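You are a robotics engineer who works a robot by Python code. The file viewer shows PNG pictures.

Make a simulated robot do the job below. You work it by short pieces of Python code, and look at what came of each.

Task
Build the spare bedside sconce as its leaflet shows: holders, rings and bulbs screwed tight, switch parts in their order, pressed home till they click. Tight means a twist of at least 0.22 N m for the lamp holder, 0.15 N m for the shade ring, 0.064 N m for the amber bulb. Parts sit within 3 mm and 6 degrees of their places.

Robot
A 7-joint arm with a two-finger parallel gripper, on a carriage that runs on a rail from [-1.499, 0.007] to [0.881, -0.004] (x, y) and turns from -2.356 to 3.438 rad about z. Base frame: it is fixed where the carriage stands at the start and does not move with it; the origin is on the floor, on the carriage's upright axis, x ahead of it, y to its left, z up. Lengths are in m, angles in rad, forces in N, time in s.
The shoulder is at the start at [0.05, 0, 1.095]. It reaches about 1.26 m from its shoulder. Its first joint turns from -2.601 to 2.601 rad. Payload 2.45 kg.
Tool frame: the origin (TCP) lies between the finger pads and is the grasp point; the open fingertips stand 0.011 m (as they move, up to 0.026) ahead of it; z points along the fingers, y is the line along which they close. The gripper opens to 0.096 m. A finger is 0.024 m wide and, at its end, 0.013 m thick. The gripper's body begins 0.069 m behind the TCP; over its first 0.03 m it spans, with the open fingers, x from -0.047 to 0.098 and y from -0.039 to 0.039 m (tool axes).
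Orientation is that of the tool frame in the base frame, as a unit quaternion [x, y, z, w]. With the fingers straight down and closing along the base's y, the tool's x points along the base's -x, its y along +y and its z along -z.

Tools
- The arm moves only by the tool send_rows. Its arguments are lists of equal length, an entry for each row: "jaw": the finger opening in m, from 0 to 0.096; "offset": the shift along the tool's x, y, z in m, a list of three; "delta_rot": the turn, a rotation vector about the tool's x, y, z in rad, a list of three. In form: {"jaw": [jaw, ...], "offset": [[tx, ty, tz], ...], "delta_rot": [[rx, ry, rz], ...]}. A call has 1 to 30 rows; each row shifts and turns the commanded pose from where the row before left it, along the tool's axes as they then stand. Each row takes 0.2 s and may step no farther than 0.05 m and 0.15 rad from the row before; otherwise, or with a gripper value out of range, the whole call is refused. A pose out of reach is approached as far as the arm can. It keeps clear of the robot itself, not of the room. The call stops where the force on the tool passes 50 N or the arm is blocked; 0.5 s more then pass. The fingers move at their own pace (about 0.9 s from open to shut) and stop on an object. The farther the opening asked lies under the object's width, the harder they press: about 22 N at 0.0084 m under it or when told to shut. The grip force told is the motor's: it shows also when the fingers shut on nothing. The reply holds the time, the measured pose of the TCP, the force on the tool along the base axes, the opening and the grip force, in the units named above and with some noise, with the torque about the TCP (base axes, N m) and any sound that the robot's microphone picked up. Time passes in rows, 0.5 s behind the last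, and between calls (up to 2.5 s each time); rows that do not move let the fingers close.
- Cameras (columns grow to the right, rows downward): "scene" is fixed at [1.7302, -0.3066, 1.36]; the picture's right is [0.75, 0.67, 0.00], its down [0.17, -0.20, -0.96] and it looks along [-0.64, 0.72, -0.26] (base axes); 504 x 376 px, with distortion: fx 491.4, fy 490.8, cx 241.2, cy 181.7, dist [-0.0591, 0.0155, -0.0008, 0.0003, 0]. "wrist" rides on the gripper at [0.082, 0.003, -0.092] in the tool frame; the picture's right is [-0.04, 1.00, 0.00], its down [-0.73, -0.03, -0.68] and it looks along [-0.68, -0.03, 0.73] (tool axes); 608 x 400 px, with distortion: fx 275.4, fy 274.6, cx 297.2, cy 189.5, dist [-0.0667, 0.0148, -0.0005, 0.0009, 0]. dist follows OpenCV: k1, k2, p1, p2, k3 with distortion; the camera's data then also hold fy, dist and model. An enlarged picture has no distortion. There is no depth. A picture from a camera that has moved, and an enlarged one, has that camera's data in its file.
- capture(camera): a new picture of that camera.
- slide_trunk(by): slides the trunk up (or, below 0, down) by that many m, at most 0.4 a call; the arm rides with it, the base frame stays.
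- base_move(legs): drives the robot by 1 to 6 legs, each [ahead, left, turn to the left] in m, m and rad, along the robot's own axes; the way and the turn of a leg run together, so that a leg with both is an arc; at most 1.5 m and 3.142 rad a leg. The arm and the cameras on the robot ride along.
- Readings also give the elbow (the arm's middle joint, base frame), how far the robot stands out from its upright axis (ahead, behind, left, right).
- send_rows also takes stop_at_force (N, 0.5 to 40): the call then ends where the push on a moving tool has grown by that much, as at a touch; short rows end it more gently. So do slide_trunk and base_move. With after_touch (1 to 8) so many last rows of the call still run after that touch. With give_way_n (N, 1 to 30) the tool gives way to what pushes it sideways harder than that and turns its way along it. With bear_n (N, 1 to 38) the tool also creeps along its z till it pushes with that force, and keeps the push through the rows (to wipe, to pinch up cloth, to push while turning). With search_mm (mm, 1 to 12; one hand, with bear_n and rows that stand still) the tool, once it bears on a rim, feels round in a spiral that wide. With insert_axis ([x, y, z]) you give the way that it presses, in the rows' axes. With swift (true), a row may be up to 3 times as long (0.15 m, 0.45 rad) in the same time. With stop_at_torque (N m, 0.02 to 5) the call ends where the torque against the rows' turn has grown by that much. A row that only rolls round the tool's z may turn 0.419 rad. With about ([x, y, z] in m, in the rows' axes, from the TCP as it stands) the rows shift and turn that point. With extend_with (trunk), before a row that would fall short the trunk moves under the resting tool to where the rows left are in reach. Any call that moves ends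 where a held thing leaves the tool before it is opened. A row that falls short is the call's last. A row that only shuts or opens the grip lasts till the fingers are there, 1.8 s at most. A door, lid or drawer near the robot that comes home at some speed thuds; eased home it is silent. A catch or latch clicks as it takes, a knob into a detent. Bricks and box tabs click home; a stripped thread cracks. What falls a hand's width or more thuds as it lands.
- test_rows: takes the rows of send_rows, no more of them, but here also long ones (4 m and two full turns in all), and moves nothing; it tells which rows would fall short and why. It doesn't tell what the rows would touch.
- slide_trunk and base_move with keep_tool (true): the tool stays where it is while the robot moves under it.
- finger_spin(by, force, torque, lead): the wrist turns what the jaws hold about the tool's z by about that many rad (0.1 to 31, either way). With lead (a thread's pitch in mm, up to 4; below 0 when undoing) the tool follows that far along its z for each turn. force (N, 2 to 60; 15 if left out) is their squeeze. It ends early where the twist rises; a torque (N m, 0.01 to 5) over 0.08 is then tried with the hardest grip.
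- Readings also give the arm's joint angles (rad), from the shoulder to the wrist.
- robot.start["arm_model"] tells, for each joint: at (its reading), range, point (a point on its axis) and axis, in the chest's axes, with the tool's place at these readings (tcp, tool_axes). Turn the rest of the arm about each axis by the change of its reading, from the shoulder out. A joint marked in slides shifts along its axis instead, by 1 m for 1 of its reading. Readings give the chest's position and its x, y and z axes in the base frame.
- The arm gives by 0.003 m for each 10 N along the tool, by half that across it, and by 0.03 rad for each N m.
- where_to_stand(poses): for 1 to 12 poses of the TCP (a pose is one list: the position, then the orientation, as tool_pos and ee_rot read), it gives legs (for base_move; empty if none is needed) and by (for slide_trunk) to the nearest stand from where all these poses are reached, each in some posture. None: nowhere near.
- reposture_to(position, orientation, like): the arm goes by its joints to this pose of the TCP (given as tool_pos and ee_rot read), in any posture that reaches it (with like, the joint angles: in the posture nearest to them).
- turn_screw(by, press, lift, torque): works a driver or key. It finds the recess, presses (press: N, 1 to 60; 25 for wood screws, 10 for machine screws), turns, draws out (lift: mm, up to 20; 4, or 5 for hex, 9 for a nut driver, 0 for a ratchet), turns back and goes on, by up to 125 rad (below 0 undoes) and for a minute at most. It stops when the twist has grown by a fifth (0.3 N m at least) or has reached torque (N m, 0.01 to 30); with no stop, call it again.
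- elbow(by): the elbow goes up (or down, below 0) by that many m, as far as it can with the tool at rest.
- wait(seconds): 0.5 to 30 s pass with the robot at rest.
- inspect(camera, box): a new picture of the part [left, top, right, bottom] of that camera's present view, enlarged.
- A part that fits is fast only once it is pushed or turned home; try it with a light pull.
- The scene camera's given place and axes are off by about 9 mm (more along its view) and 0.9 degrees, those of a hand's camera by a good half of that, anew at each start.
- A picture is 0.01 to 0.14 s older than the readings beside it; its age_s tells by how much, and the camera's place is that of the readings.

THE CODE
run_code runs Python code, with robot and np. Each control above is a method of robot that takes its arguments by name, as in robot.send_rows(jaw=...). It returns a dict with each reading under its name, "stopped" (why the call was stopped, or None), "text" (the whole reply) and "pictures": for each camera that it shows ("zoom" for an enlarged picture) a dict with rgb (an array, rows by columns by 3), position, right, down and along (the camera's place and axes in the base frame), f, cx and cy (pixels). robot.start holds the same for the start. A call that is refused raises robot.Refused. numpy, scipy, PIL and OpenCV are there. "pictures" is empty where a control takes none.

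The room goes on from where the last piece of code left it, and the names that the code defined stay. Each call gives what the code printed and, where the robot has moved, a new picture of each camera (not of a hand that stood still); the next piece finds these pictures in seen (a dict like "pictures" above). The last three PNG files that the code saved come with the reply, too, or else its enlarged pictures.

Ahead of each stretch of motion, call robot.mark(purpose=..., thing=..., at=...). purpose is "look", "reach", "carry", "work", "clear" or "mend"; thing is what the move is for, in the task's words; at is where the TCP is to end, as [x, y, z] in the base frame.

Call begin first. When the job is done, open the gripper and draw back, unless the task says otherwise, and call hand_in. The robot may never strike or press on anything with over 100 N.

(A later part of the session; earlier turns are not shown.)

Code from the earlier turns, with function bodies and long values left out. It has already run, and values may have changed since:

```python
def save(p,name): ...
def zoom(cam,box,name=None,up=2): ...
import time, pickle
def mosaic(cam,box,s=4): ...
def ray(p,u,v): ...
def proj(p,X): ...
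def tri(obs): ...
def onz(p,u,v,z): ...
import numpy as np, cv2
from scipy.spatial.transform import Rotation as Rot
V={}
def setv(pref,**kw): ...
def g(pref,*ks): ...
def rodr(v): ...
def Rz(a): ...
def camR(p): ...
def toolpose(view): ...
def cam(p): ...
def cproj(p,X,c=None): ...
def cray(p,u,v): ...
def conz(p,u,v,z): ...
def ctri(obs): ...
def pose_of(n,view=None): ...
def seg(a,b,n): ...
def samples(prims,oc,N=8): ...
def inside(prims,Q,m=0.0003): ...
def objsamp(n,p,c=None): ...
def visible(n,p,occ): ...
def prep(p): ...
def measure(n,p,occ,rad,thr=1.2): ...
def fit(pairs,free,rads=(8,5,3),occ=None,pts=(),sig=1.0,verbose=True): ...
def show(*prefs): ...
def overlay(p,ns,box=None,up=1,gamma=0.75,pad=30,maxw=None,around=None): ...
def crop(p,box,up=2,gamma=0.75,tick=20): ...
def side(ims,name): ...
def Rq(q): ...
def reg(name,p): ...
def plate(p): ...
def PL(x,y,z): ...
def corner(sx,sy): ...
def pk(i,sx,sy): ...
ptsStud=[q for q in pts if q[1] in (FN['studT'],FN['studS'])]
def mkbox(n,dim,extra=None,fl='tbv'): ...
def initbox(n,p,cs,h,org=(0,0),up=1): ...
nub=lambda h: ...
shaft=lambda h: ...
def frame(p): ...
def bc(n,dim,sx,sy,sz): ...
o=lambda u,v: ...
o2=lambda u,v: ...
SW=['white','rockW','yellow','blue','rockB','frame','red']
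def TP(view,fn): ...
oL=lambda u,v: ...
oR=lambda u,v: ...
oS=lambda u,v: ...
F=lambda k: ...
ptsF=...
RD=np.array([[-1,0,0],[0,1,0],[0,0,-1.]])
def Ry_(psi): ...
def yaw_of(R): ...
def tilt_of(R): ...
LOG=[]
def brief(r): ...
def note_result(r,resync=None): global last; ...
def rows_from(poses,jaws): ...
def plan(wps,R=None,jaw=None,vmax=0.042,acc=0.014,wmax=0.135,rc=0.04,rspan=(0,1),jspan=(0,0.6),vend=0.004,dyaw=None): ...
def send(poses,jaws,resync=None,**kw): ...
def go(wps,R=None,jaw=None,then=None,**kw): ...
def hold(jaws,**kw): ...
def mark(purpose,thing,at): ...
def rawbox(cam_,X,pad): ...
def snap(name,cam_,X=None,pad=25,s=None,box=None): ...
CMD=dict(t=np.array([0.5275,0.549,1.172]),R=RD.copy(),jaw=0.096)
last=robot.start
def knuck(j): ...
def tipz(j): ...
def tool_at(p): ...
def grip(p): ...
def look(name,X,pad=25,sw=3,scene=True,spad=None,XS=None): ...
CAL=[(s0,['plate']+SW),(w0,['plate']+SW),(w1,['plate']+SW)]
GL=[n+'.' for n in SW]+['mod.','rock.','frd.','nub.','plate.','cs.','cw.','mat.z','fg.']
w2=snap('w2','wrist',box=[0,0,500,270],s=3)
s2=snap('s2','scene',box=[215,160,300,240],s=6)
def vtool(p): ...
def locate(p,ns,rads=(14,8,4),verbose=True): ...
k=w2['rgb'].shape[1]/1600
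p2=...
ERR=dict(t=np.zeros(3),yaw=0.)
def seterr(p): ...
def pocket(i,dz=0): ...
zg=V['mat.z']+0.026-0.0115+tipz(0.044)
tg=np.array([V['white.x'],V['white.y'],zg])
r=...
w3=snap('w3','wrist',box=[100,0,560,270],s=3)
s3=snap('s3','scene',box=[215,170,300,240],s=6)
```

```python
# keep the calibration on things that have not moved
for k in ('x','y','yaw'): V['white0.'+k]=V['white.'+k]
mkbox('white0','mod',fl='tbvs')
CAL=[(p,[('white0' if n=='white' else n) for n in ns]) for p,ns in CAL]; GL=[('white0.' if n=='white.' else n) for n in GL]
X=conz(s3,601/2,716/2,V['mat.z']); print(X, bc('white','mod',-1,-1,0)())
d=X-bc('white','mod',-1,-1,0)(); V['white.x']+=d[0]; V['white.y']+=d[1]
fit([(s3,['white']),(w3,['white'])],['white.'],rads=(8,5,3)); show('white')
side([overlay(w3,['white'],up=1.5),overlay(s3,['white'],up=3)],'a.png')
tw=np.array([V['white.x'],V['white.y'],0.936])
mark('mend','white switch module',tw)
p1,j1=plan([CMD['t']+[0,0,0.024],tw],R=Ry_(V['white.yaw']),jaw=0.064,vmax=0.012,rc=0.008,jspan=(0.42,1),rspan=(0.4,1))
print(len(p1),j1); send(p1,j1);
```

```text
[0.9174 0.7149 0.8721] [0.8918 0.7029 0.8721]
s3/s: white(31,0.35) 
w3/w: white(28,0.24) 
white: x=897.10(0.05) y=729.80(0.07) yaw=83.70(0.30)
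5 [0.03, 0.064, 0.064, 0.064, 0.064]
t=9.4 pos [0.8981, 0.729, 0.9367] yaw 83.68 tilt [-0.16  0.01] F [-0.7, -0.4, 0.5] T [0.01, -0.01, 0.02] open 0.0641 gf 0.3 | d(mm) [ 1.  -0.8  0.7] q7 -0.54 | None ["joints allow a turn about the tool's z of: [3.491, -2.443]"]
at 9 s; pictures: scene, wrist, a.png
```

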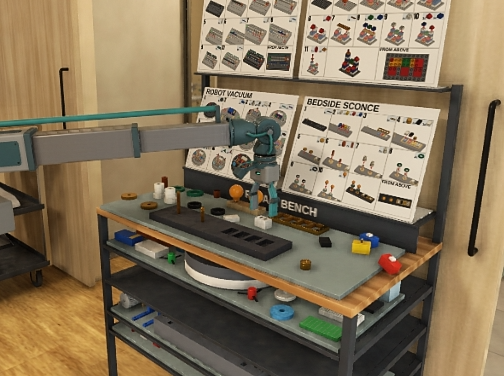

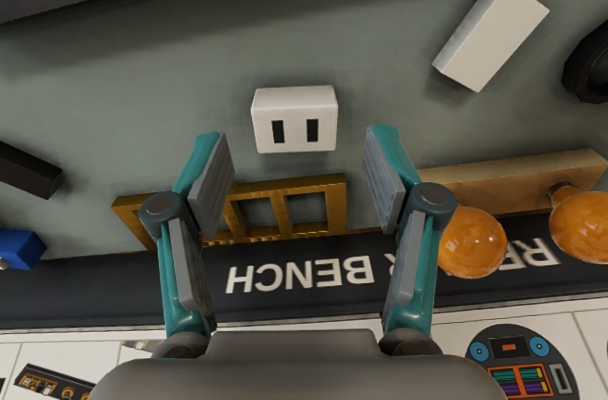

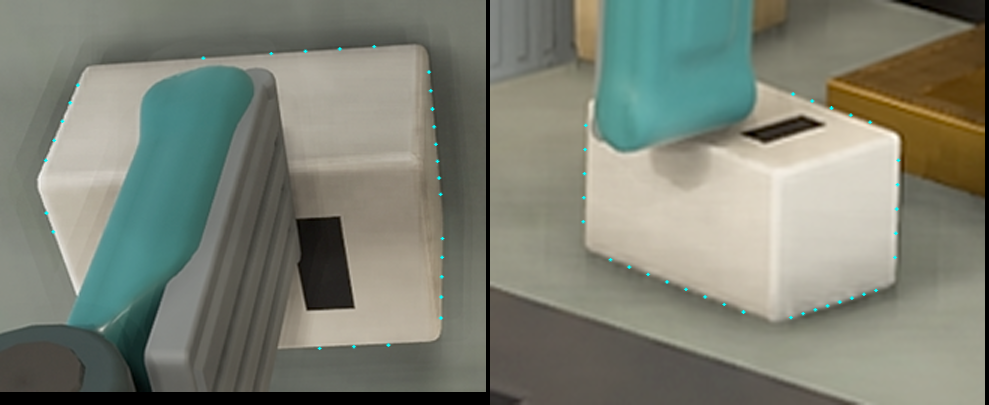

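```python
w4,s4=look('4',[[0.80,0.68,0.88],[1.0,0.82,0.88],[0.80,0.76,0.9],[1.0,0.7,0.88]],pad=25)
locate(w4,['rockW','frame','white'])
fit([(s4,['white']),(w4,['white'])],['white.'],rads=(4,3)); show('white'); seterr(w4)
def descend(tg,R,jaw=None,f=8,vmax=0.005,**kw):
    poses,jaws=plan([tg],R,jaw,vmax=vmax,vend=vmax,rspan=(0,0.5),**kw)
    # sideways correction in the first half
    t0=CMD['t'].copy(); ax=R[:,2]; d=tg-t0; lat=d-ax*(d@ax); out=[]
    for t,Rr in poses:
        s=((t-t0)@d)/(d@d); w=min(1,s/0.5); out.append((t0+ax*(d@ax)*s+lat*(w*w*(3-2*w)),Rr))
    return send(out,jaws,**(dict(stop_at_force=f) if f else {}))
tg=np.array([V['white.x'],V['white.y'],zg])
mark('reach','white switch module',tg)
r=descend(tg-ERR['t'],Ry_(V['white.yaw']-ERR['yaw']))
if not r['stopped'] and abs(r['force'][2])<4: r=hold([0.03])
```

```text
w4/w: rockW(31,0.26) frame(145,0.39) white(42,0.44) 
w4 fit [0.8965 0.7302 0.9363] yaw 83.66 [ 0.04 -0.08] | pic [0.8973 0.7302 0.9367] 83.70 [-0.03 -0.03] | cmd [0.8971 0.7298 0.936 ] 83.70 [0. 0.]
s4/s: white(42,0.49) 
w4/w: white(42,0.25) 
white: x=897.15(0.04) y=729.76(0.05) yaw=83.57(0.24)
err mm [-0.59  0.43  0.27] yaw -0.05
t=11.0 pos [0.8992, 0.7291, 0.9116] yaw 83.84 tilt [0.09 0.08] F [-0.4, 0.2, -0.7] T [0.02, 0.02, -0.01] open 0.0641 gf 0.0 | d(mm) [ 1.5 -0.2  0.1] q7 -0.54 | None ["joints allow a turn about the tool's z of: [3.491, -2.443]"]
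t=11.7 pos [0.8991, 0.7291, 0.9117] yaw 83.84 tilt [0.09 0.08] F [-0.1, 0.5, 0.1] T [-0.01, 0.02, -0.01] open 0.0439 gf 22.2 | d(mm) [ 1.4 -0.2  0.2] q7 -0.54 | None ['mean force: [-0.08, 0.38, 0.15]', "joints allow a turn about the tool's z of: [3.491, -2.443]"]
at 12 s; pictures: scene, wrist, 115_zoom.png, 116_zoom.png, 117_zoom.png
```

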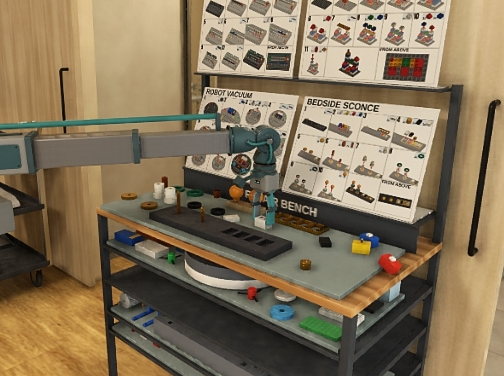

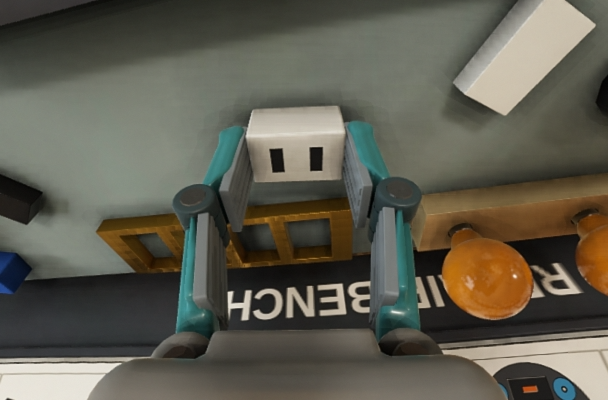

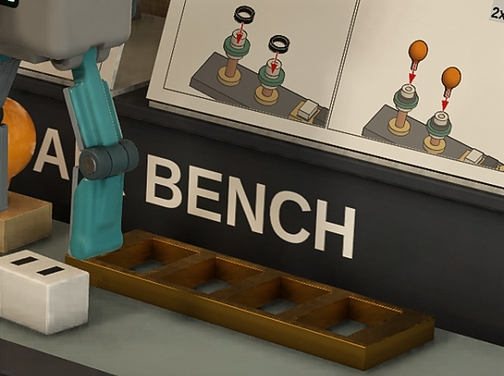

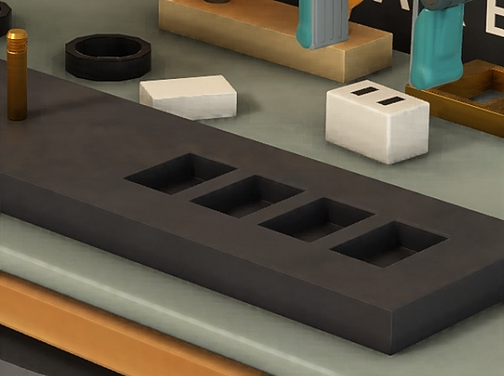

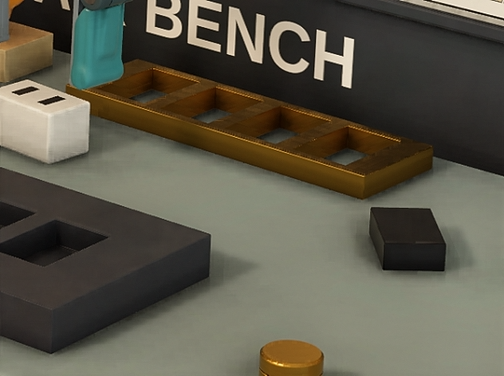

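```python
hov=pocket(3,0.012+zg-V['mat.z'])
mark('carry','white switch module',pocket(3,-0.012+zg-V['mat.z']))
go([CMD['t']+[0,0,0.058],hov+[0,0,0.025],hov],R=Ry_(V['plate.yaw']),rspan=(0.08,0.88),rc=0.035)
```

```text
16 rows
t=15.4 pos [1.0093, 0.6027, 0.9435] yaw 0.80 tilt [-0.    0.23] F [0.3, -0.6, -0.5] T [-0.01, -0.02, 0.0] open 0.0439 gf 22.5 | d(mm) [1.  0.4 0.3] q7 0.72 | None ["joints allow a turn about the tool's z of: [2.269, -3.665]"]
at 15 s; pictures: scene, wrist
```

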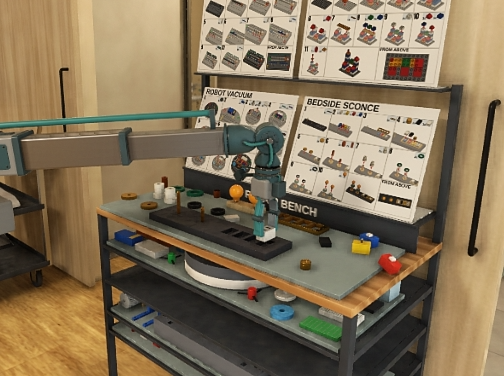

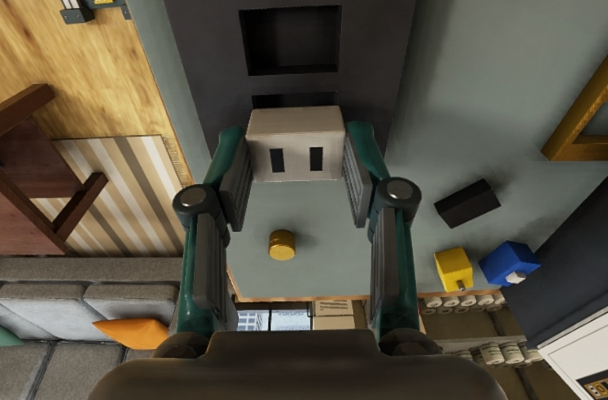

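```python
def inhand(n,w,s,init,others,rads=(8,5,3),tilt=0.01):
    """init: (t,yaw) guess of the part's bottom centre"""
    setv(n,x=(init[0][0],0.004),y=(init[0][1],0.004),z=(init[0][2],0.003),yaw=(init[1],0.03),rx=(0,tilt),ry=(0,tilt))
    for p in (w,s):
        if p is not None: p['occ']=['grip',n]
    locate(w,others)
    fit([(p,[n]) for p in (w,s) if p is not None],[n+'.'],rads=rads,occ=others); show(n)
    t,R=toolpose(w); print('in tool frame',(R.T@(pose_of(n)[0]-t)*1000).round(2))
w5=snap('w5','wrist',box=[130,0,608,300],s=3); s5=snap('s5','scene',box=[225,200,305,262]); s5['twin']='w5'
ST=['plate','frame','rockB','yellow','blue']
inhand('white',w5,s5,(CMD['t']-[0,0,zg-V['mat.z']],V['plate.yaw']),ST)
print('part - pocket',(pose_of('white')[0]-pocket(3))*1000)
side([overlay(w5,ST+['white'],box=(0,0,2000,2000),maxw=1300)],'a.png'); side([overlay(s5,['white','plate'],box=(0,0,2000,2000),up=2)],'b.png')
```

```text
w5/w: plate(50,0.70) frame(50,0.44) rockB(45,0.18) yellow(96,0.43) blue(102,0.47) 
w5 fit [1.0086 0.6028 0.9437] yaw 0.78 [0.02 0.14] | pic [1.0103 0.6026 0.943 ] 0.90 [-0.02  0.17] | cmd [1.0083 0.6023 0.9432] 0.61 [0. 0.]
w5/w: white(26,0.24) 
s5/s: white(31,0.24) 
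white: x=1008.77(0.09) y=602.85(0.10) yaw=0.42(0.30) z=903.77(0.08) rx=-0.13(0.26) ry=-0.22(0.39)
in tool frame [-0.18 -0.   39.91]
part - pocket [ 0.4466  0.5832 12.3176]
at 15 s; pictures: a.png, b.png
```

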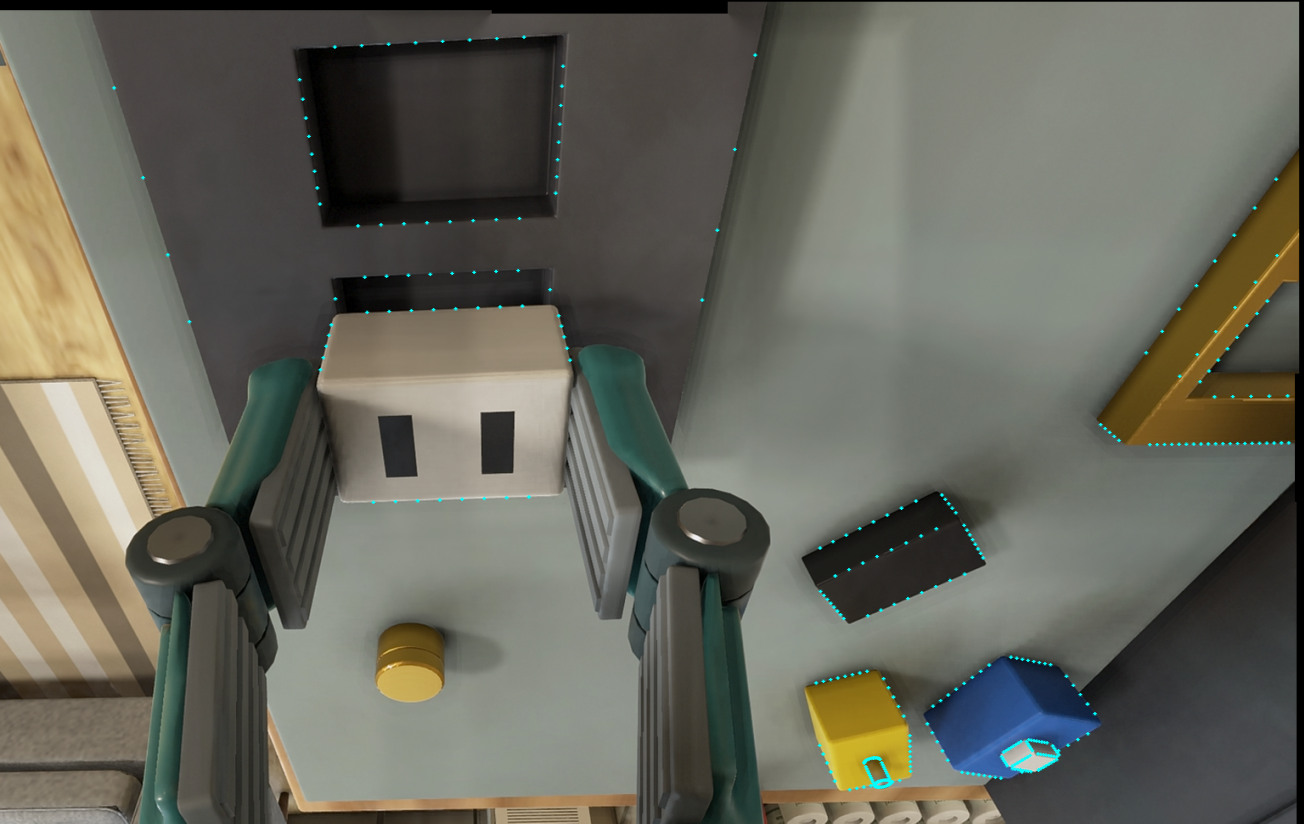

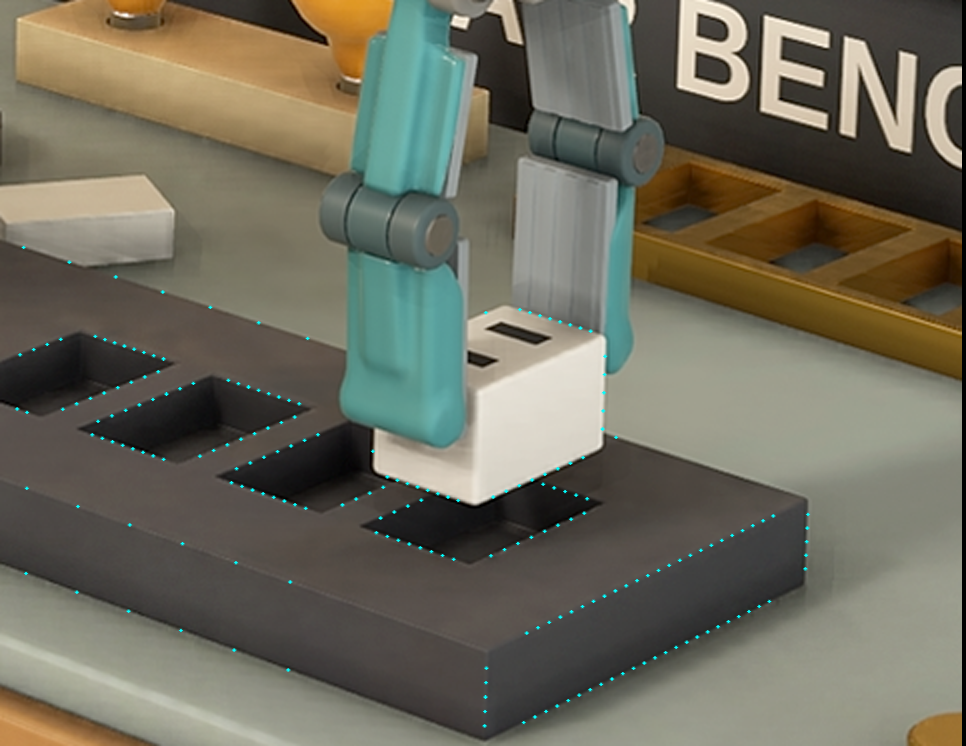

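```python
d=pocket(3,-0.012)-pose_of('white')[0]
tg=CMD['t']+d; home=tg.copy(); print(tg)
mark('carry','white switch module',tg)
r=descend(tg,Rz(0.001)@CMD['R'],f=6,vmax=0.004)
```

```text
[1.0079 0.6017 0.9188]
t=17.1 pos [1.0097, 0.6016, 0.9215] yaw 0.80 tilt [-0.    0.23] F [1.0, 0.9, 2.9] T [0.02, -0.01, -0.01] open 0.0439 gf 21.7 | d(mm) [ 1.8 -0.1  2.7] q7 0.72 | None ["joints allow a turn about the tool's z of: [2.269, -3.665]"]
at 17 s; pictures: scene, wrist
```

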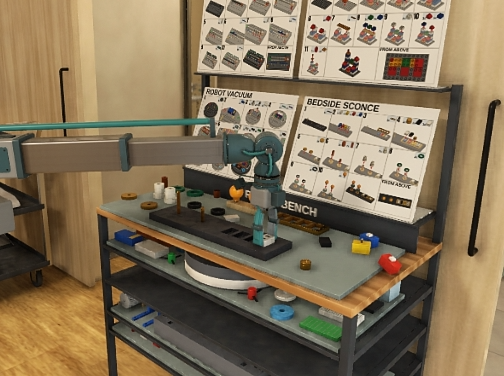

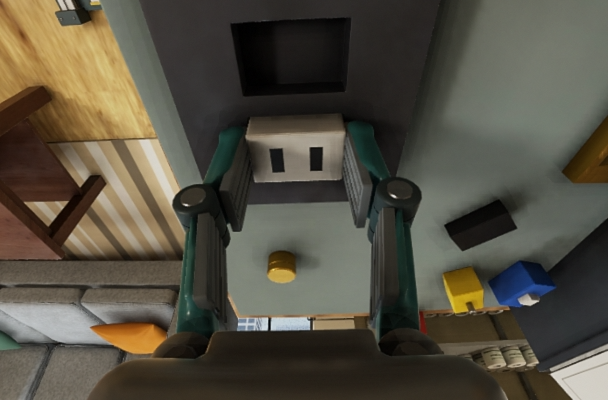

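```python
mark('work','white switch module',home)
def zrows(dzs,jaw=None,**kw):
    t=CMD['t'].copy(); poses=[]
    for dz in dzs: t=t+[0,0,dz]; poses.append((t.copy(),CMD['R']))
    return send(poses,[CMD['jaw'] if jaw is None else jaw]*len(poses),**kw)
r=zrows([-0.002]*3,stop_at_force=22,resync=False); print(r['text'])
```

```text
t=17.9 pos [1.0097, 0.6012, 0.9199] yaw 0.80 tilt [0.11 0.12] F [1.6, 0.5, 13.5] T [-0.05, 0.03, 0.0] open 0.0439 gf 21.9 | d(mm) [ 1.8 -0.5  7.1] q7 0.73 | None ["joints allow a turn about the tool's z of: [2.269, -3.665]", 'heard: snap']
time: 17.9
tool_pos: [1.0097, 0.6012, 0.9199]
ee_rot: [-0.007, 1.0, 0.001, 0.001]
force: [1.6, 0.5, 13.5]
ft_torque: [-0.05, 0.03, 0.0]
opening: 0.0439
gripper_force: 21.9
joint angles: [-0.738, 1.616, 0.227, 0.211, 0.0, -1.614, 0.726]
elbow: [0.9364, 0.5343, 1.1307]
joints allow a turn about the tool's z of: [2.269, -3.665]
trunk travel left (down, up): [-0.6, 0.11]
robot x, y, heading: [0.2981, -0.0014, -0.003]
stands out: [0.795, 2.006, 0.655, 0.219]
chest position: [0.2949, -0.002, 1.0944]
chest axes: [[1.0, 0.0, 0.0008], [0.0, 1.0, 0.0006], [-0.0008, -0.0006, 1.0]]
heard: snap
at 18 s; pictures: scene, wrist
```

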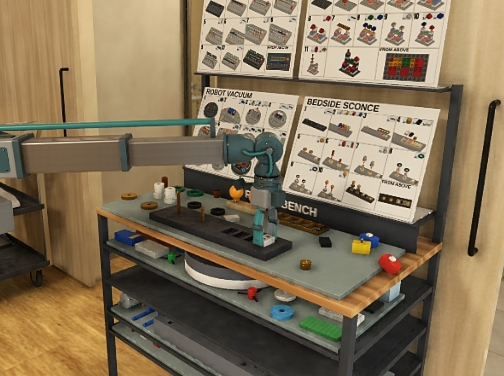

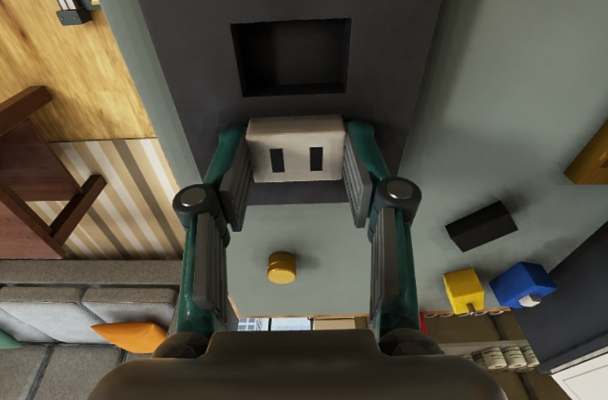

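```python
mark('work','white switch module',home+[0,0,0.002])
r=zrows([0.005,0.004,0,0],resync=False)
```

```text
t=18.8 pos [1.0097, 0.6013, 0.9199] yaw 0.69 tilt [-0.11 -0.  ] F [-0.8, 0.4, -4.5] T [-0.05, -0.02, -0.03] open 0.0439 gf 21.5 | d(mm) [ 1.8 -0.4 -1.9] q7 0.73 | None ['mean force: [-0.33, -0.05, -2.4]', "joints allow a turn about the tool's z of: [2.269, -3.665]"]
at 19 s; pictures: scene, wrist
```

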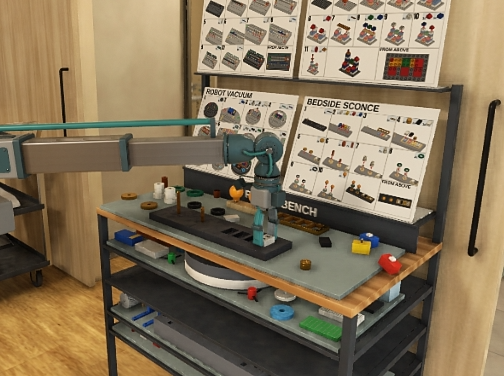

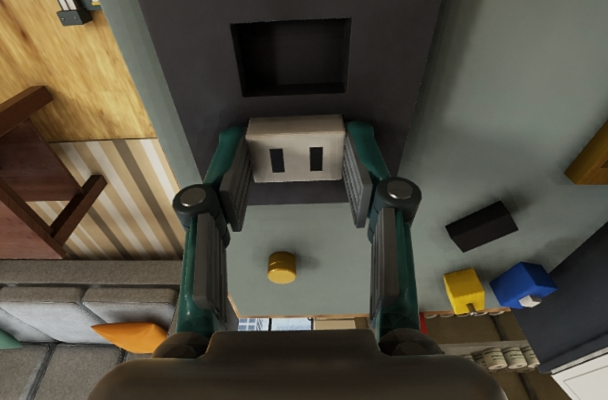

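```python
def seat(n,t,yaw):
    setv(n,x=t[0],y=t[1],z=t[2],yaw=yaw,rx=0,ry=0)
seat('white',pocket(3,-0.012),V['plate.yaw'])
def ride(d):
    b0=np.array(last['chest position']); r=robot.base_move(legs=[[d,0,0]])
    CMD['t']=CMD['t']+[r['chest position'][0]-b0[0],-0.0046*d,0]; return note_result(r)
mark('clear','white switch module',CMD['t']+[0,0,0.04])
hold([0.064])
ty=np.array([V['yellow.x'],V['yellow.y'],0.955]); print(ty,np.degrees(V['yellow.yaw']))
mark('reach','yellow switch module',[ty[0],ty[1],zg])
go([CMD['t']+[0,0,0.045],ty-[0.19,0,0]],R=Ry_(V['yellow.yaw']+np.pi),rspan=(0.1,1),rc=0.03)
ride(0.19)
```

```text
t=20.0 pos [1.0098, 0.6013, 0.92] yaw 0.69 tilt [-0.11 -0.  ] F [-0.7, 0.3, -0.8] T [-0.02, 0.01, 0.02] open 0.064 gf 0.0 | d(mm) [ 1.9 -0.4 -1.8] q7 0.73 | None ['mean force: [-0.17, -0.11, -0.43]', "joints allow a turn about the tool's z of: [2.269, -3.665]"]
[1.192  0.7618 0.955 ] -67.10870470918881
17 rows
t=23.9 pos [1.0039, 0.7605, 0.9543] yaw 112.75 tilt [-0.03 -0.25] F [-0.6, -1.9, 0.3] T [0.0, 0.02, 0.02] open 0.064 gf 0.1 | d(mm) [ 1.9 -1.3 -0.7] q7 -1.11 | None ["joints allow a turn about the tool's z of: [4.014, -1.745]"]
t=25.7 pos [1.1938, 0.7612, 0.9543] yaw 112.59 tilt [-0.03 -0.25] F [0.4, -0.4, -0.5] T [0.0, 0.01, 0.01] open 0.064 gf 0.0 | d(mm) [ 2.3  0.3 -0.7] q7 -1.10 | None []
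at 26 s; pictures: scene, wrist
```

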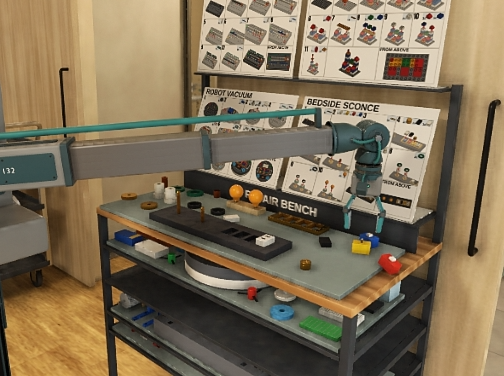

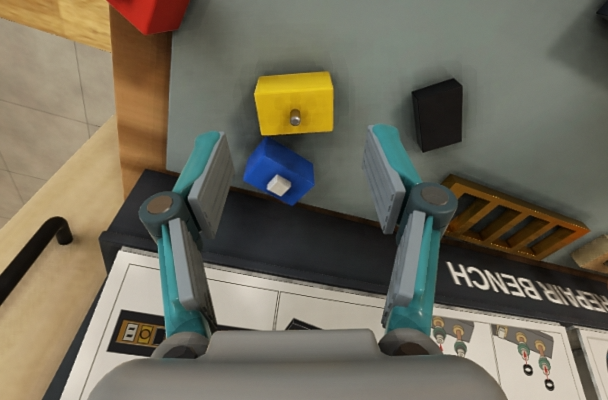

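```python
w6=snap('w6','wrist',box=[100,0,608,270],s=3); s6=snap('s6','scene',box=[225,205,405,280]); s6['twin']='w6'
for p in (w6,s6): p['occ']=['grip']
locate(w6,['frame','rockB','yellow','blue','red'])
CAL+=[(w6,['frame','rockB','yellow','blue','red'])]
w5['occ']=['grip','white5']
for k in ('x','y','z','yaw'): pass
setv('white5',x=1.00877,y=0.60285,z=0.90377,yaw=0.007); mkbox('white5','mod',fl='tbvs')
CAL+=[(w5,ST),(w4,['rockW','frame'])]
VW=lambda:['v_'+p['id']+'.' for p,_ in CAL if p['cam']=='wrist']
t0=time.time()
fit(CAL,GL+VW(),rads=(3,3),pts=ptsStud+ptsF,verbose=False); print(time.time()-t0)
show('plate','cs','cw','mat','yellow','blue','red','frame','rockB','rockW','mod','frd','rock','nub')
for p in (w2,w4,w5,w6): vtool(p)
seat('white',pocket(3,-0.012),V['plate.yaw'])
fit([(s6,['white'])],['white.z'],rads=(4,3),occ=['plate']); print('white z - plate top',V['white.z']-pocket(3)[2])
side([overlay(w6,['frame','rockB','yellow','blue','red'],box=(0,0,2000,2000),maxw=1200)],'a.png'); side([overlay(s6,['white','plate','yellow','blue','red'],box=(0,0,2000,2000),up=1.2)],'b.png')
```

```text
w6/w: frame(193,0.19) rockB(63,0.40) yellow(106,0.68) blue(104,0.48) red(15,0.48) 
w6 fit [1.191  0.7621 0.9555] yaw 112.63 [ 0.11 -0.28] | pic [1.1922 0.7625 0.9557] 112.68 [ 0.09 -0.24] | cmd [1.1915 0.7609 0.955 ] 112.89 [0. 0.]
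77.86074161529541
plate: x=834.29(0.29) y=600.50(0.26) yaw=0.62(0.06) a=438.94(0.42) b=109.76(0.12) h=19.41(0.07) k0=55.07(0.10) kp=39.89(0.05) ka=29.50(0.06) kb=45.32(0.08) ky=-0.06(0.05) sT=-149.76(0.19) sS=-49.88(0.15) sr=4.46(0.05) hT=67.96(0.57) hS=42.43(0.57) sy=0.00(0.08)
cs: x=-2.93(1.38) y=1.65(1.38) z=5.41(0.85) rx=0.62(0.02) ry=-0.75(0.02) rz=0.06(0.06)
cw: x=-5.20(0.24) y=0.88(0.12) z=4.38(0.56) rx=-0.09(0.03) ry=-0.45(0.03) rz=0.30(0.06)
mat: z=871.76(0.60)
yellow: x=1193.09(0.41) y=762.14(0.44) yaw=-66.71(0.20)
blue: x=1185.59(0.41) y=817.00(0.45) yaw=72.42(0.25)
red: x=1283.47(0.48) y=727.17(0.51) z=867.93(0.61) rx=-0.42(0.31) ry=19.76(0.26) yaw=-108.46(0.40)
frame: x=961.77(0.29) y=811.31(0.33) yaw=88.90(0.06)
rockB: x=1099.29(0.34) y=741.12(0.37) yaw=41.23(0.12)
rockW: x=798.32(0.27) y=703.85(0.26) yaw=-32.04(0.13)
mod: a=27.02(0.07) b=43.32(0.06) h=25.46(0.05)
frd: a=57.65(0.09) b=179.28(0.18) h=11.28(0.04) wa=45.44(0.08) wb=29.94(0.07) p=39.87(0.05)
rock: a=26.81(0.05) b=42.66(0.06) h=12.21(0.05)
nub: a=12.20(0.09) b=11.74(0.07) h=5.59(0.05) r=2.93(0.02) hs=9.10(0.07)
w2 fit [0.8715 0.7187 0.9619] yaw 81.85 [ 0.05 -0.23] | pic [0.8714 0.7189 0.9615] 81.88 [ 0.06 -0.22] | cmd [0.8718 0.7183 0.962 ] 81.65 [0. 0.]
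w4 fit [0.8973 0.7303 0.9362] yaw 83.71 [-0.04 -0.04] | pic [0.8973 0.7302 0.9367] 83.70 [-0.03 -0.03] | cmd [0.8971 0.7298 0.936 ] 83.70 [0. 0.]
w5 fit [1.0093 0.6027 0.9434] yaw 0.80 [-0.    0.17] | pic [1.0103 0.6026 0.943 ] 0.90 [-0.02  0.17] | cmd [1.0083 0.6023 0.9432] 0.61 [0. 0.]
w6 fit [1.1921 0.7625 0.9553] yaw 112.67 [ 0.1  -0.26] | pic [1.1922 0.7625 0.9557] 112.68 [ 0.09 -0.24] | cmd [1.1915 0.7609 0.955 ] 112.89 [0. 0.]
s6/s: white(22,0.03) 
white z - plate top -0.011570073881743026
at 26 s; pictures: a.png, b.png
```

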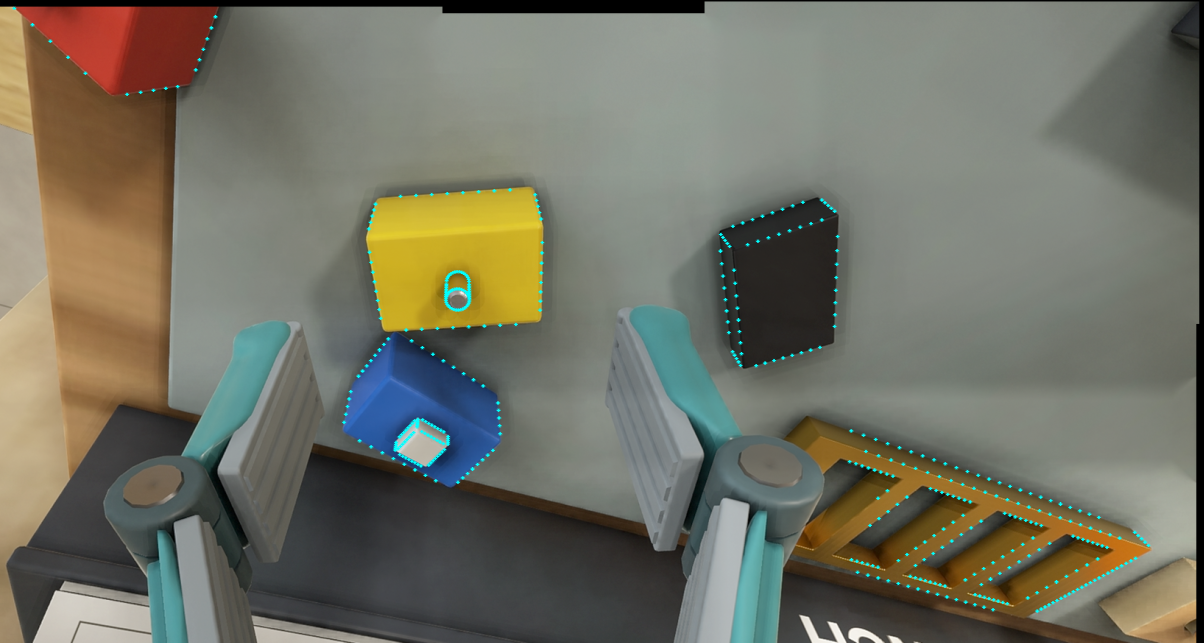

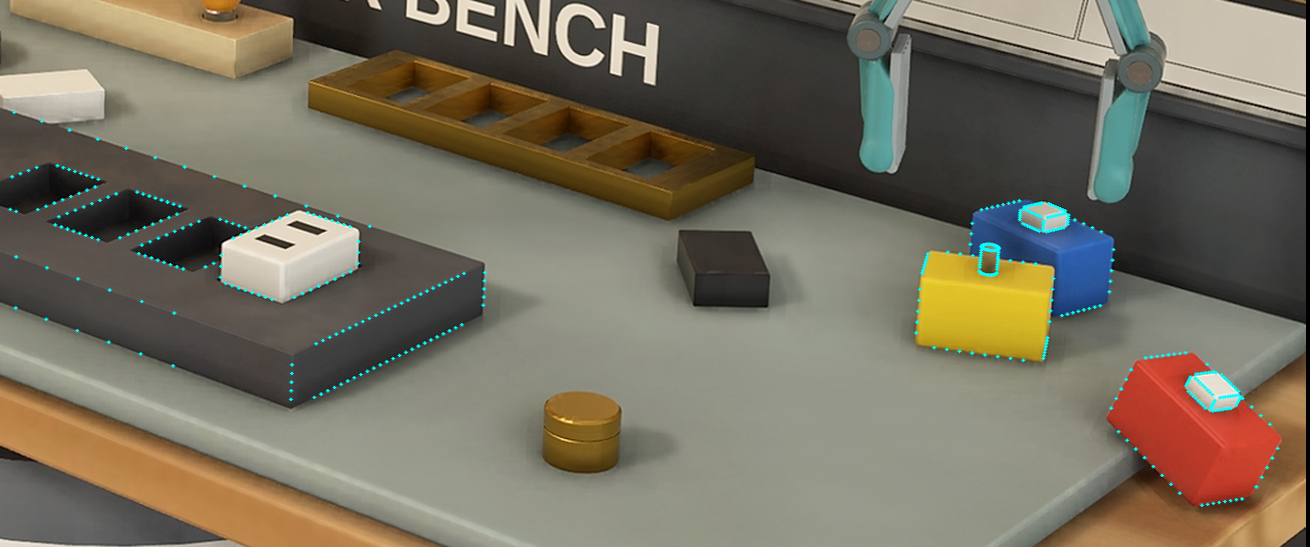

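```python
def near_yaw(a,per=np.pi):
    c=yaw_of(CMD['R']); return c+(a-c+per/2)%per-per/2
def pick(thing,tg,R,width,tol=0.003,f=8,close=None):
    mark('reach',thing,tg)
    r=descend(tg-ERR['t'],Rz(-ERR['yaw'])@R,f=f)
    if r['stopped'] or abs(r['force'][2])>4: print('NOT GRIPPED'); return False
    r=hold([max(0,width-0.014) if close is None else close]); ok=abs(r['opening']-width)<tol and r['gripper_force']>5
    if not ok: print('ODD GRIP')
    return ok
seterr(w6); zg=V['mat.z']+0.026-0.0115+tipz(0.044)
if pick('yellow switch module',np.array([V['yellow.x'],V['yellow.y'],zg]),Ry_(near_yaw(V['yellow.yaw'])),0.044):
    hov=pocket(2,0.016+zg-V['mat.z'])
    mark('carry','yellow switch module',pocket(2,-0.012+zg-V['mat.z']))
    go([CMD['t']+[0,0,0.062],hov+[0,0,0.027],hov],R=Ry_(V['plate.yaw']+np.pi),rspan=(0.08,0.88),rc=0.035)
```

```text
err mm [0.54 1.57 0.27] yaw -0.22
t=28.0 pos [1.1938, 0.762, 0.9119] yaw 113.10 tilt [ 0.13 -0.22] F [-0.2, 0.2, -0.3] T [0.03, 0.01, -0.01] open 0.064 gf 0.1 | d(mm) [1.2 1.4 0.6] q7 -1.11 | None ["joints allow a turn about the tool's z of: [4.014, -1.745]"]
t=29.0 pos [1.1937, 0.762, 0.9119] yaw 113.10 tilt [ 0.13 -0.22] F [-0.2, 0.1, 0.3] T [0.02, 0.02, -0.02] open 0.0444 gf 21.6 | d(mm) [1.1 1.4 0.6] q7 -1.11 | None ['mean force: [0.2, -0.09, -0.2]', "joints allow a turn about the tool's z of: [4.014, -1.745]"]
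16 rows
t=32.8 pos [0.9712, 0.6046, 0.9477] yaw -179.66 tilt [ 0.12 -0.46] F [-0.1, -0.5, -0.3] T [0.0, 0.05, 0.01] open 0.0444 gf 21.9 | d(mm) [2.1 2.7 0.7] q7 -2.20 | None ["joints allow a turn about the tool's z of: [5.061, -0.698]"]
at 33 s; pictures: scene, wrist
```

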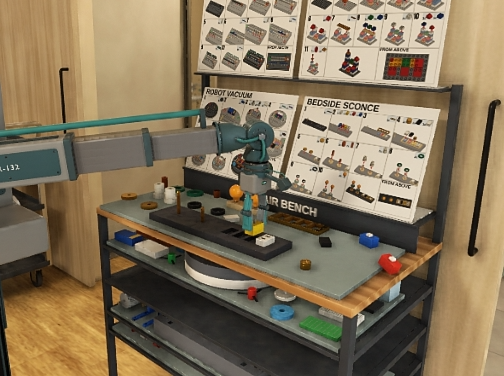

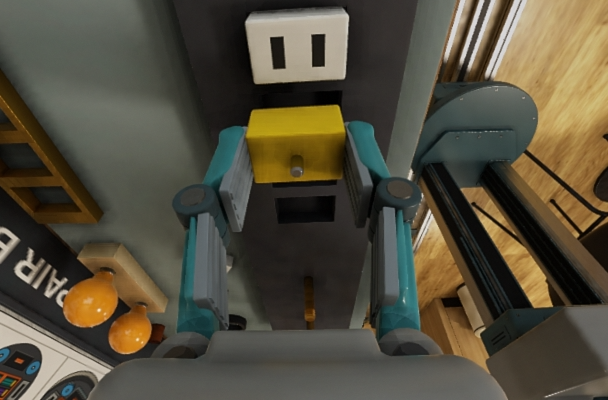

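```python
w7=snap('w7','wrist',box=[0,0,460,335],s=3); s7=snap('s7','scene',box=[205,195,295,262]); s7['twin']='w7'
ST=['plate','frame','white']
inhand('yellow',w7,s7,(np.array(last['tool_pos'])-[0,0,zg-V['mat.z']],V['plate.yaw']),ST)
print('part - pocket',(pose_of('yellow')[0]-pocket(2))*1000)
side([overlay(w7,ST+['yellow'],box=(0,0,2000,2000),maxw=900),overlay(s7,['yellow','white','plate'],box=(0,0,2000,2000),up=1.3)],'a.png')
```

```text
w7/w: plate(124,0.41) frame(126,0.20) white(30,0.82) 
w7 fit [0.9701 0.6049 0.9476] yaw -179.60 [ 0.17 -0.36] | pic [0.9703 0.6036 0.9468] -179.51 [ 0.17 -0.48] | cmd [0.9691 0.6019 0.947 ] -179.38 [0. 0.]
w7/w: yellow(92,0.41) 
s7/s: yellow(93,0.52) 
yellow: x=970.24(0.07) y=604.44(0.09) yaw=1.43(0.30) z=908.02(0.07) rx=-0.57(0.17) ry=-0.15(0.15)
in tool frame [ 0.03  0.18 39.6 ]
part - pocket [ 1.0969  2.5565 16.8521]
at 33 s; pictures: a.png
```

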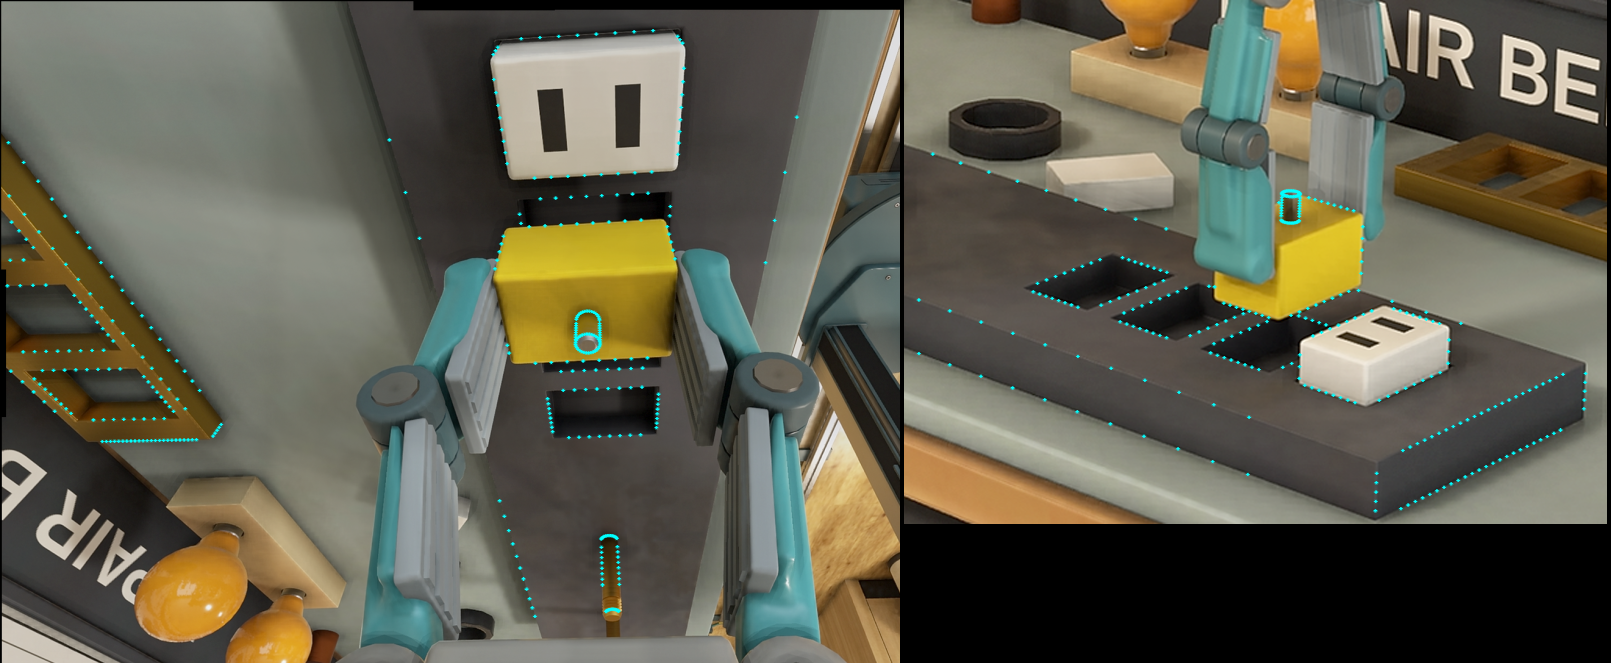

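```python
def heard(r): return [l for l in r['text'].split('\n') if l.startswith('heard')]
def press_home(thing,d,R=None,pre=0.0005,push=0.0065,fmax=22,pull=0.0025):
    """d: measured way from the part's place now to its seat"""
    home=CMD['t']+d; z_home=last['tool_pos'][2]+d[2]
    mark('carry',thing,home)
    r=descend(home+[0,0,pre],CMD['R'] if R is None else R,f=7,vmax=0.004)
    gap=r['tool_pos'][2]-z_home; print('gap to seat mm %.1f'%(gap*1000))
    if gap>0.0052: print('CAUGHT HIGH'); return False
    mark('work',thing,home)
    dz=home[2]-push-CMD['t'][2]; n=max(1,int(np.ceil(abs(dz)/0.0025)))
    r=zrows([dz/n]*n,stop_at_force=fmax); print('gap to seat mm %.1f'%((r['tool_pos'][2]-z_home)*1000))
    if not heard(r): print('NO CLICK'); return False
    dz=home[2]+pull-CMD['t'][2]
    r=zrows([dz*0.55,dz*0.45,0,0]); print('gap to seat mm %.1f'%((r['tool_pos'][2]-z_home)*1000))
    return r['force'][2]<-1.5
ok=press_home('yellow switch module',pocket(2,-0.012)-pose_of('yellow')[0]); print(ok)
```

```text
t=35.2 pos [0.9696, 0.6014, 0.9226] yaw -179.66 tilt [ 0.34 -0.23] F [1.0, -0.4, -0.9] T [0.05, -0.02, 0.03] open 0.0444 gf 21.9 | d(mm) [0. 0. 0.] q7 -2.20 | stopped in row 8: the force on the tool changed by as much as was asked; the commanded pose now lies on the row's line, as far along as the tool got ["joints allow a turn about the tool's z of: [5.061, -0.698]", "stopped in row 8: the force on the tool changed by as much as was asked; the commanded pose now lies on the row's line, as far along as the tool got"]
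gap to seat mm 3.8
t=36.5 pos [0.9696, 0.6015, 0.9199] yaw -179.66 tilt [0.57 0.  ] F [2.6, 2.3, 15.0] T [0.05, -0.05, 0.0] open 0.0444 gf 21.8 | d(mm) [0.  0.1 8.3] q7 -2.20 | None ["joints allow a turn about the tool's z of: [5.061, -0.698]", 'heard: snap']
gap to seat mm 1.1
t=37.4 pos [0.9696, 0.6016, 0.92] yaw -179.66 tilt [ 0.34 -0.23] F [2.4, -0.5, -6.1] T [0.0, -0.05, 0.0] open 0.0444 gf 21.4 | d(mm) [ 0.   0.2 -0.6] q7 -2.20 | None ['mean force: [2.9, 0.41, -4.25]', "joints allow a turn about the tool's z of: [5.061, -0.698]"]
gap to seat mm 1.2
True
at 37 s; pictures: scene, wrist
```

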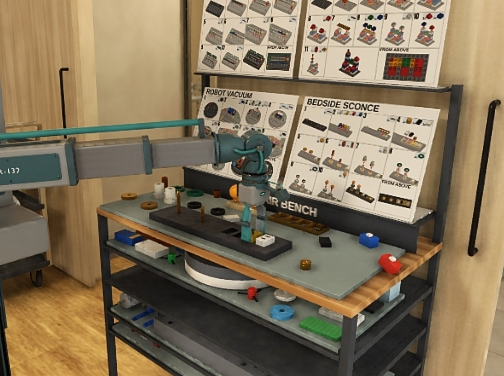

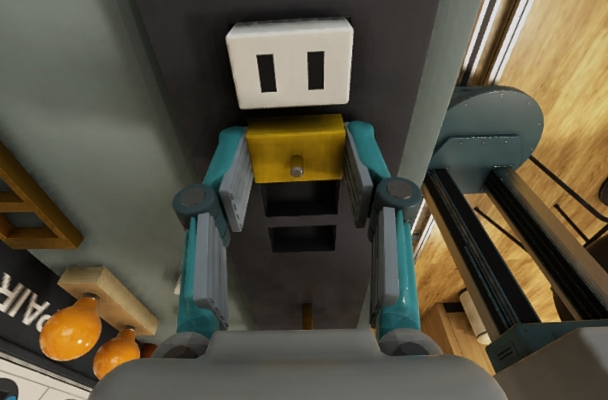

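```python
import re
CMD['t'][:2]=[0.9680,0.59934]; CMD['R']=w7['cmd'][1].copy()
def send(poses,jaws,resync=None,**kw):
    r=None
    for i in range(0,len(poses),30):
        ps=poses[i:i+30]; start=(CMD['t'].copy(),CMD['R'].copy())
        r=robot.send_rows(**rows_from(ps,jaws[i:i+30]),**kw)
        if r['stopped']:
            m=re.search(r'row (\d+)',r['stopped']); k=int(m.group(1))-1 if m else len(ps)-1
            k=min(k,len(ps)-1); a=(ps[k-1] if k else start); b=ps[k]; d=b[0]-a[0]; CMD['jaw']=jaws[i+k]
            if "row's line" in r['stopped'] and np.linalg.norm(d)>1e-6:
                u=d/np.linalg.norm(d); CMD['t']=a[0]+u*((np.array(r['tool_pos'])-ERR['t']-a[0])@u); CMD['R']=b[1]; note_result(r,False)
            else: note_result(r,True); print('RESYNC')
            break
        CMD['t'],CMD['R']=ps[-1][0].copy(),ps[-1][1].copy(); CMD['jaw']=jaws[i:i+30][-1]; note_result(r,bool(resync))
    return r
def brief(r):
    R=Rot.from_quat(r['ee_rot']).as_matrix()
    extra=[l for l in r['text'].split('\n') if l.split(':')[0] not in ('time','tool_pos','ee_rot','force','ft_torque','opening','gripper_force','joint angles','elbow','trunk travel left (down, up)','robot x, y, heading','stands out','chest position','chest axes') and not l.startswith('joints allow')]
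    print('t=%.1f'%r['time'],r['tool_pos'],'yaw %.2f'%np.degrees(yaw_of(R)),'tilt',np.round(tilt_of(R),2),'F',r['force'],'T',r['ft_torque'],'open',r['opening'],'gf',r['gripper_force'],'d',np.round(1000*(np.array(r['tool_pos'])-CMD['t']),1),'q7 %.2f'%r['joint angles'][6],extra)
seat('yellow',pocket(2,-0.0116),V['plate.yaw'])
mark('clear','yellow switch module',CMD['t']+[0,0,0.04])
hold([0.062])
tR,RR=pose_of('red'); Rred=RR@Rz(np.pi)@RD; print(np.degrees(yaw_of(Rred)),Rred)
gr=tR+RR[:,2]*(0.026-0.0115+tipz(0.044)); hv=gr+RR[:,2]*0.045; print(gr,hv)
mark('reach','red switch module',gr)
go([CMD['t']+[0,0,0.05],hv-[0.30,0,0]+[0,0,0.0]],R=Rred,rspan=(0.12,1),rc=0.03,dyaw=-1.9)
```

```text
t=38.6 [0.9693, 0.601, 0.919] yaw -179.66 tilt [ 0.34 -0.23] F [-0.9, -0.1, -0.1] T [-0.02, 0.0, 0.0] open 0.0618 gf 0.1 d [ 1.3  1.7 -1.6] q7 -2.20 ['mean force: [0.32, -0.07, -0.1]']
72.61686851046622 [[-0.2968 -0.8931 -0.3381]
 [-0.9481  0.3178 -0.0072]
 [ 0.1139  0.3184 -0.9411]]
[1.2969 0.7275 0.9054] [1.3121 0.7278 0.9477]
19 rows
t=42.9 [1.0144, 0.7296, 0.9481] yaw 72.57 tilt [-19.1   -0.53] F [-0.4, -0.7, -0.1] T [0.01, 0.03, 0.0] open 0.0618 gf 0.0 d [2.3 1.8 0.4] q7 -0.27 []
at 43 s; pictures: scene, wrist
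```

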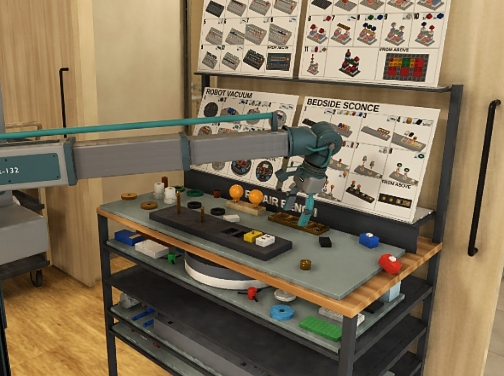

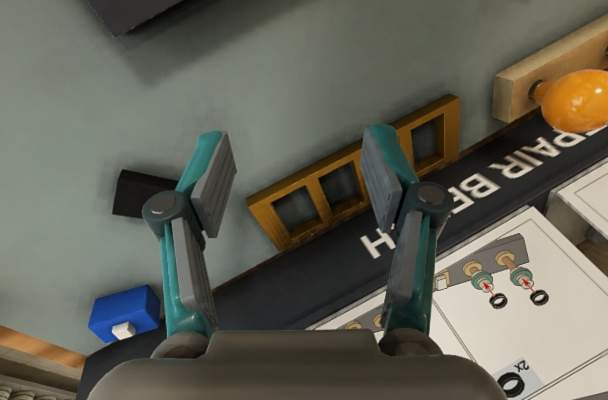

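```python
ride(0.298)
w8=snap('w8','wrist',box=[150,0,608,270],s=3); s8=snap('s8','scene',box=[340,205,420,285]); s8['twin']='w8'
for p in (w8,s8): p['occ']=['grip']
locate(w8,['frame','rockB','blue','red'])
fit([(w8,['red']),(s8,['red'])],['red.'],rads=(4,3)); show('red'); seterr(w8)
side([overlay(w8,['frame','rockB','blue','red'],box=(0,0,2000,2000),maxw=900),overlay(s8,['red','blue'],box=(0,0,2000,2000),up=1.2)],'a.png')
```

```text
t=45.1 [1.3117, 0.729, 0.9481] yaw 72.57 tilt [-19.1   -0.53] F [0.6, -0.5, 0.4] T [-0.06, -0.01, -0.01] open 0.0618 gf 0.1 d [1.  2.6 0.4] q7 -0.27 []
w8/w: frame(84,0.21) rockB(32,0.68) blue(103,0.32) red(92,0.92) 
w8 fit [1.3121 0.7294 0.9485] yaw 72.71 [-19.16  -0.72] | pic [1.3122 0.729  0.9484] 72.65 [-19.19  -0.65] | cmd [1.3107 0.7264 0.9477] 72.62 [-19.37  -0.41]
w8/w: red(92,0.60) 
s8/s: red(100,0.38) 
red: x=1283.39(0.09) y=727.25(0.09) z=867.67(0.08) rx=-0.96(0.21) ry=19.87(0.22) yaw=-108.27(0.26)
err mm [1.34 3.   0.8 ] yaw 0.09
at 45 s; pictures: scene, wrist, a.png
```

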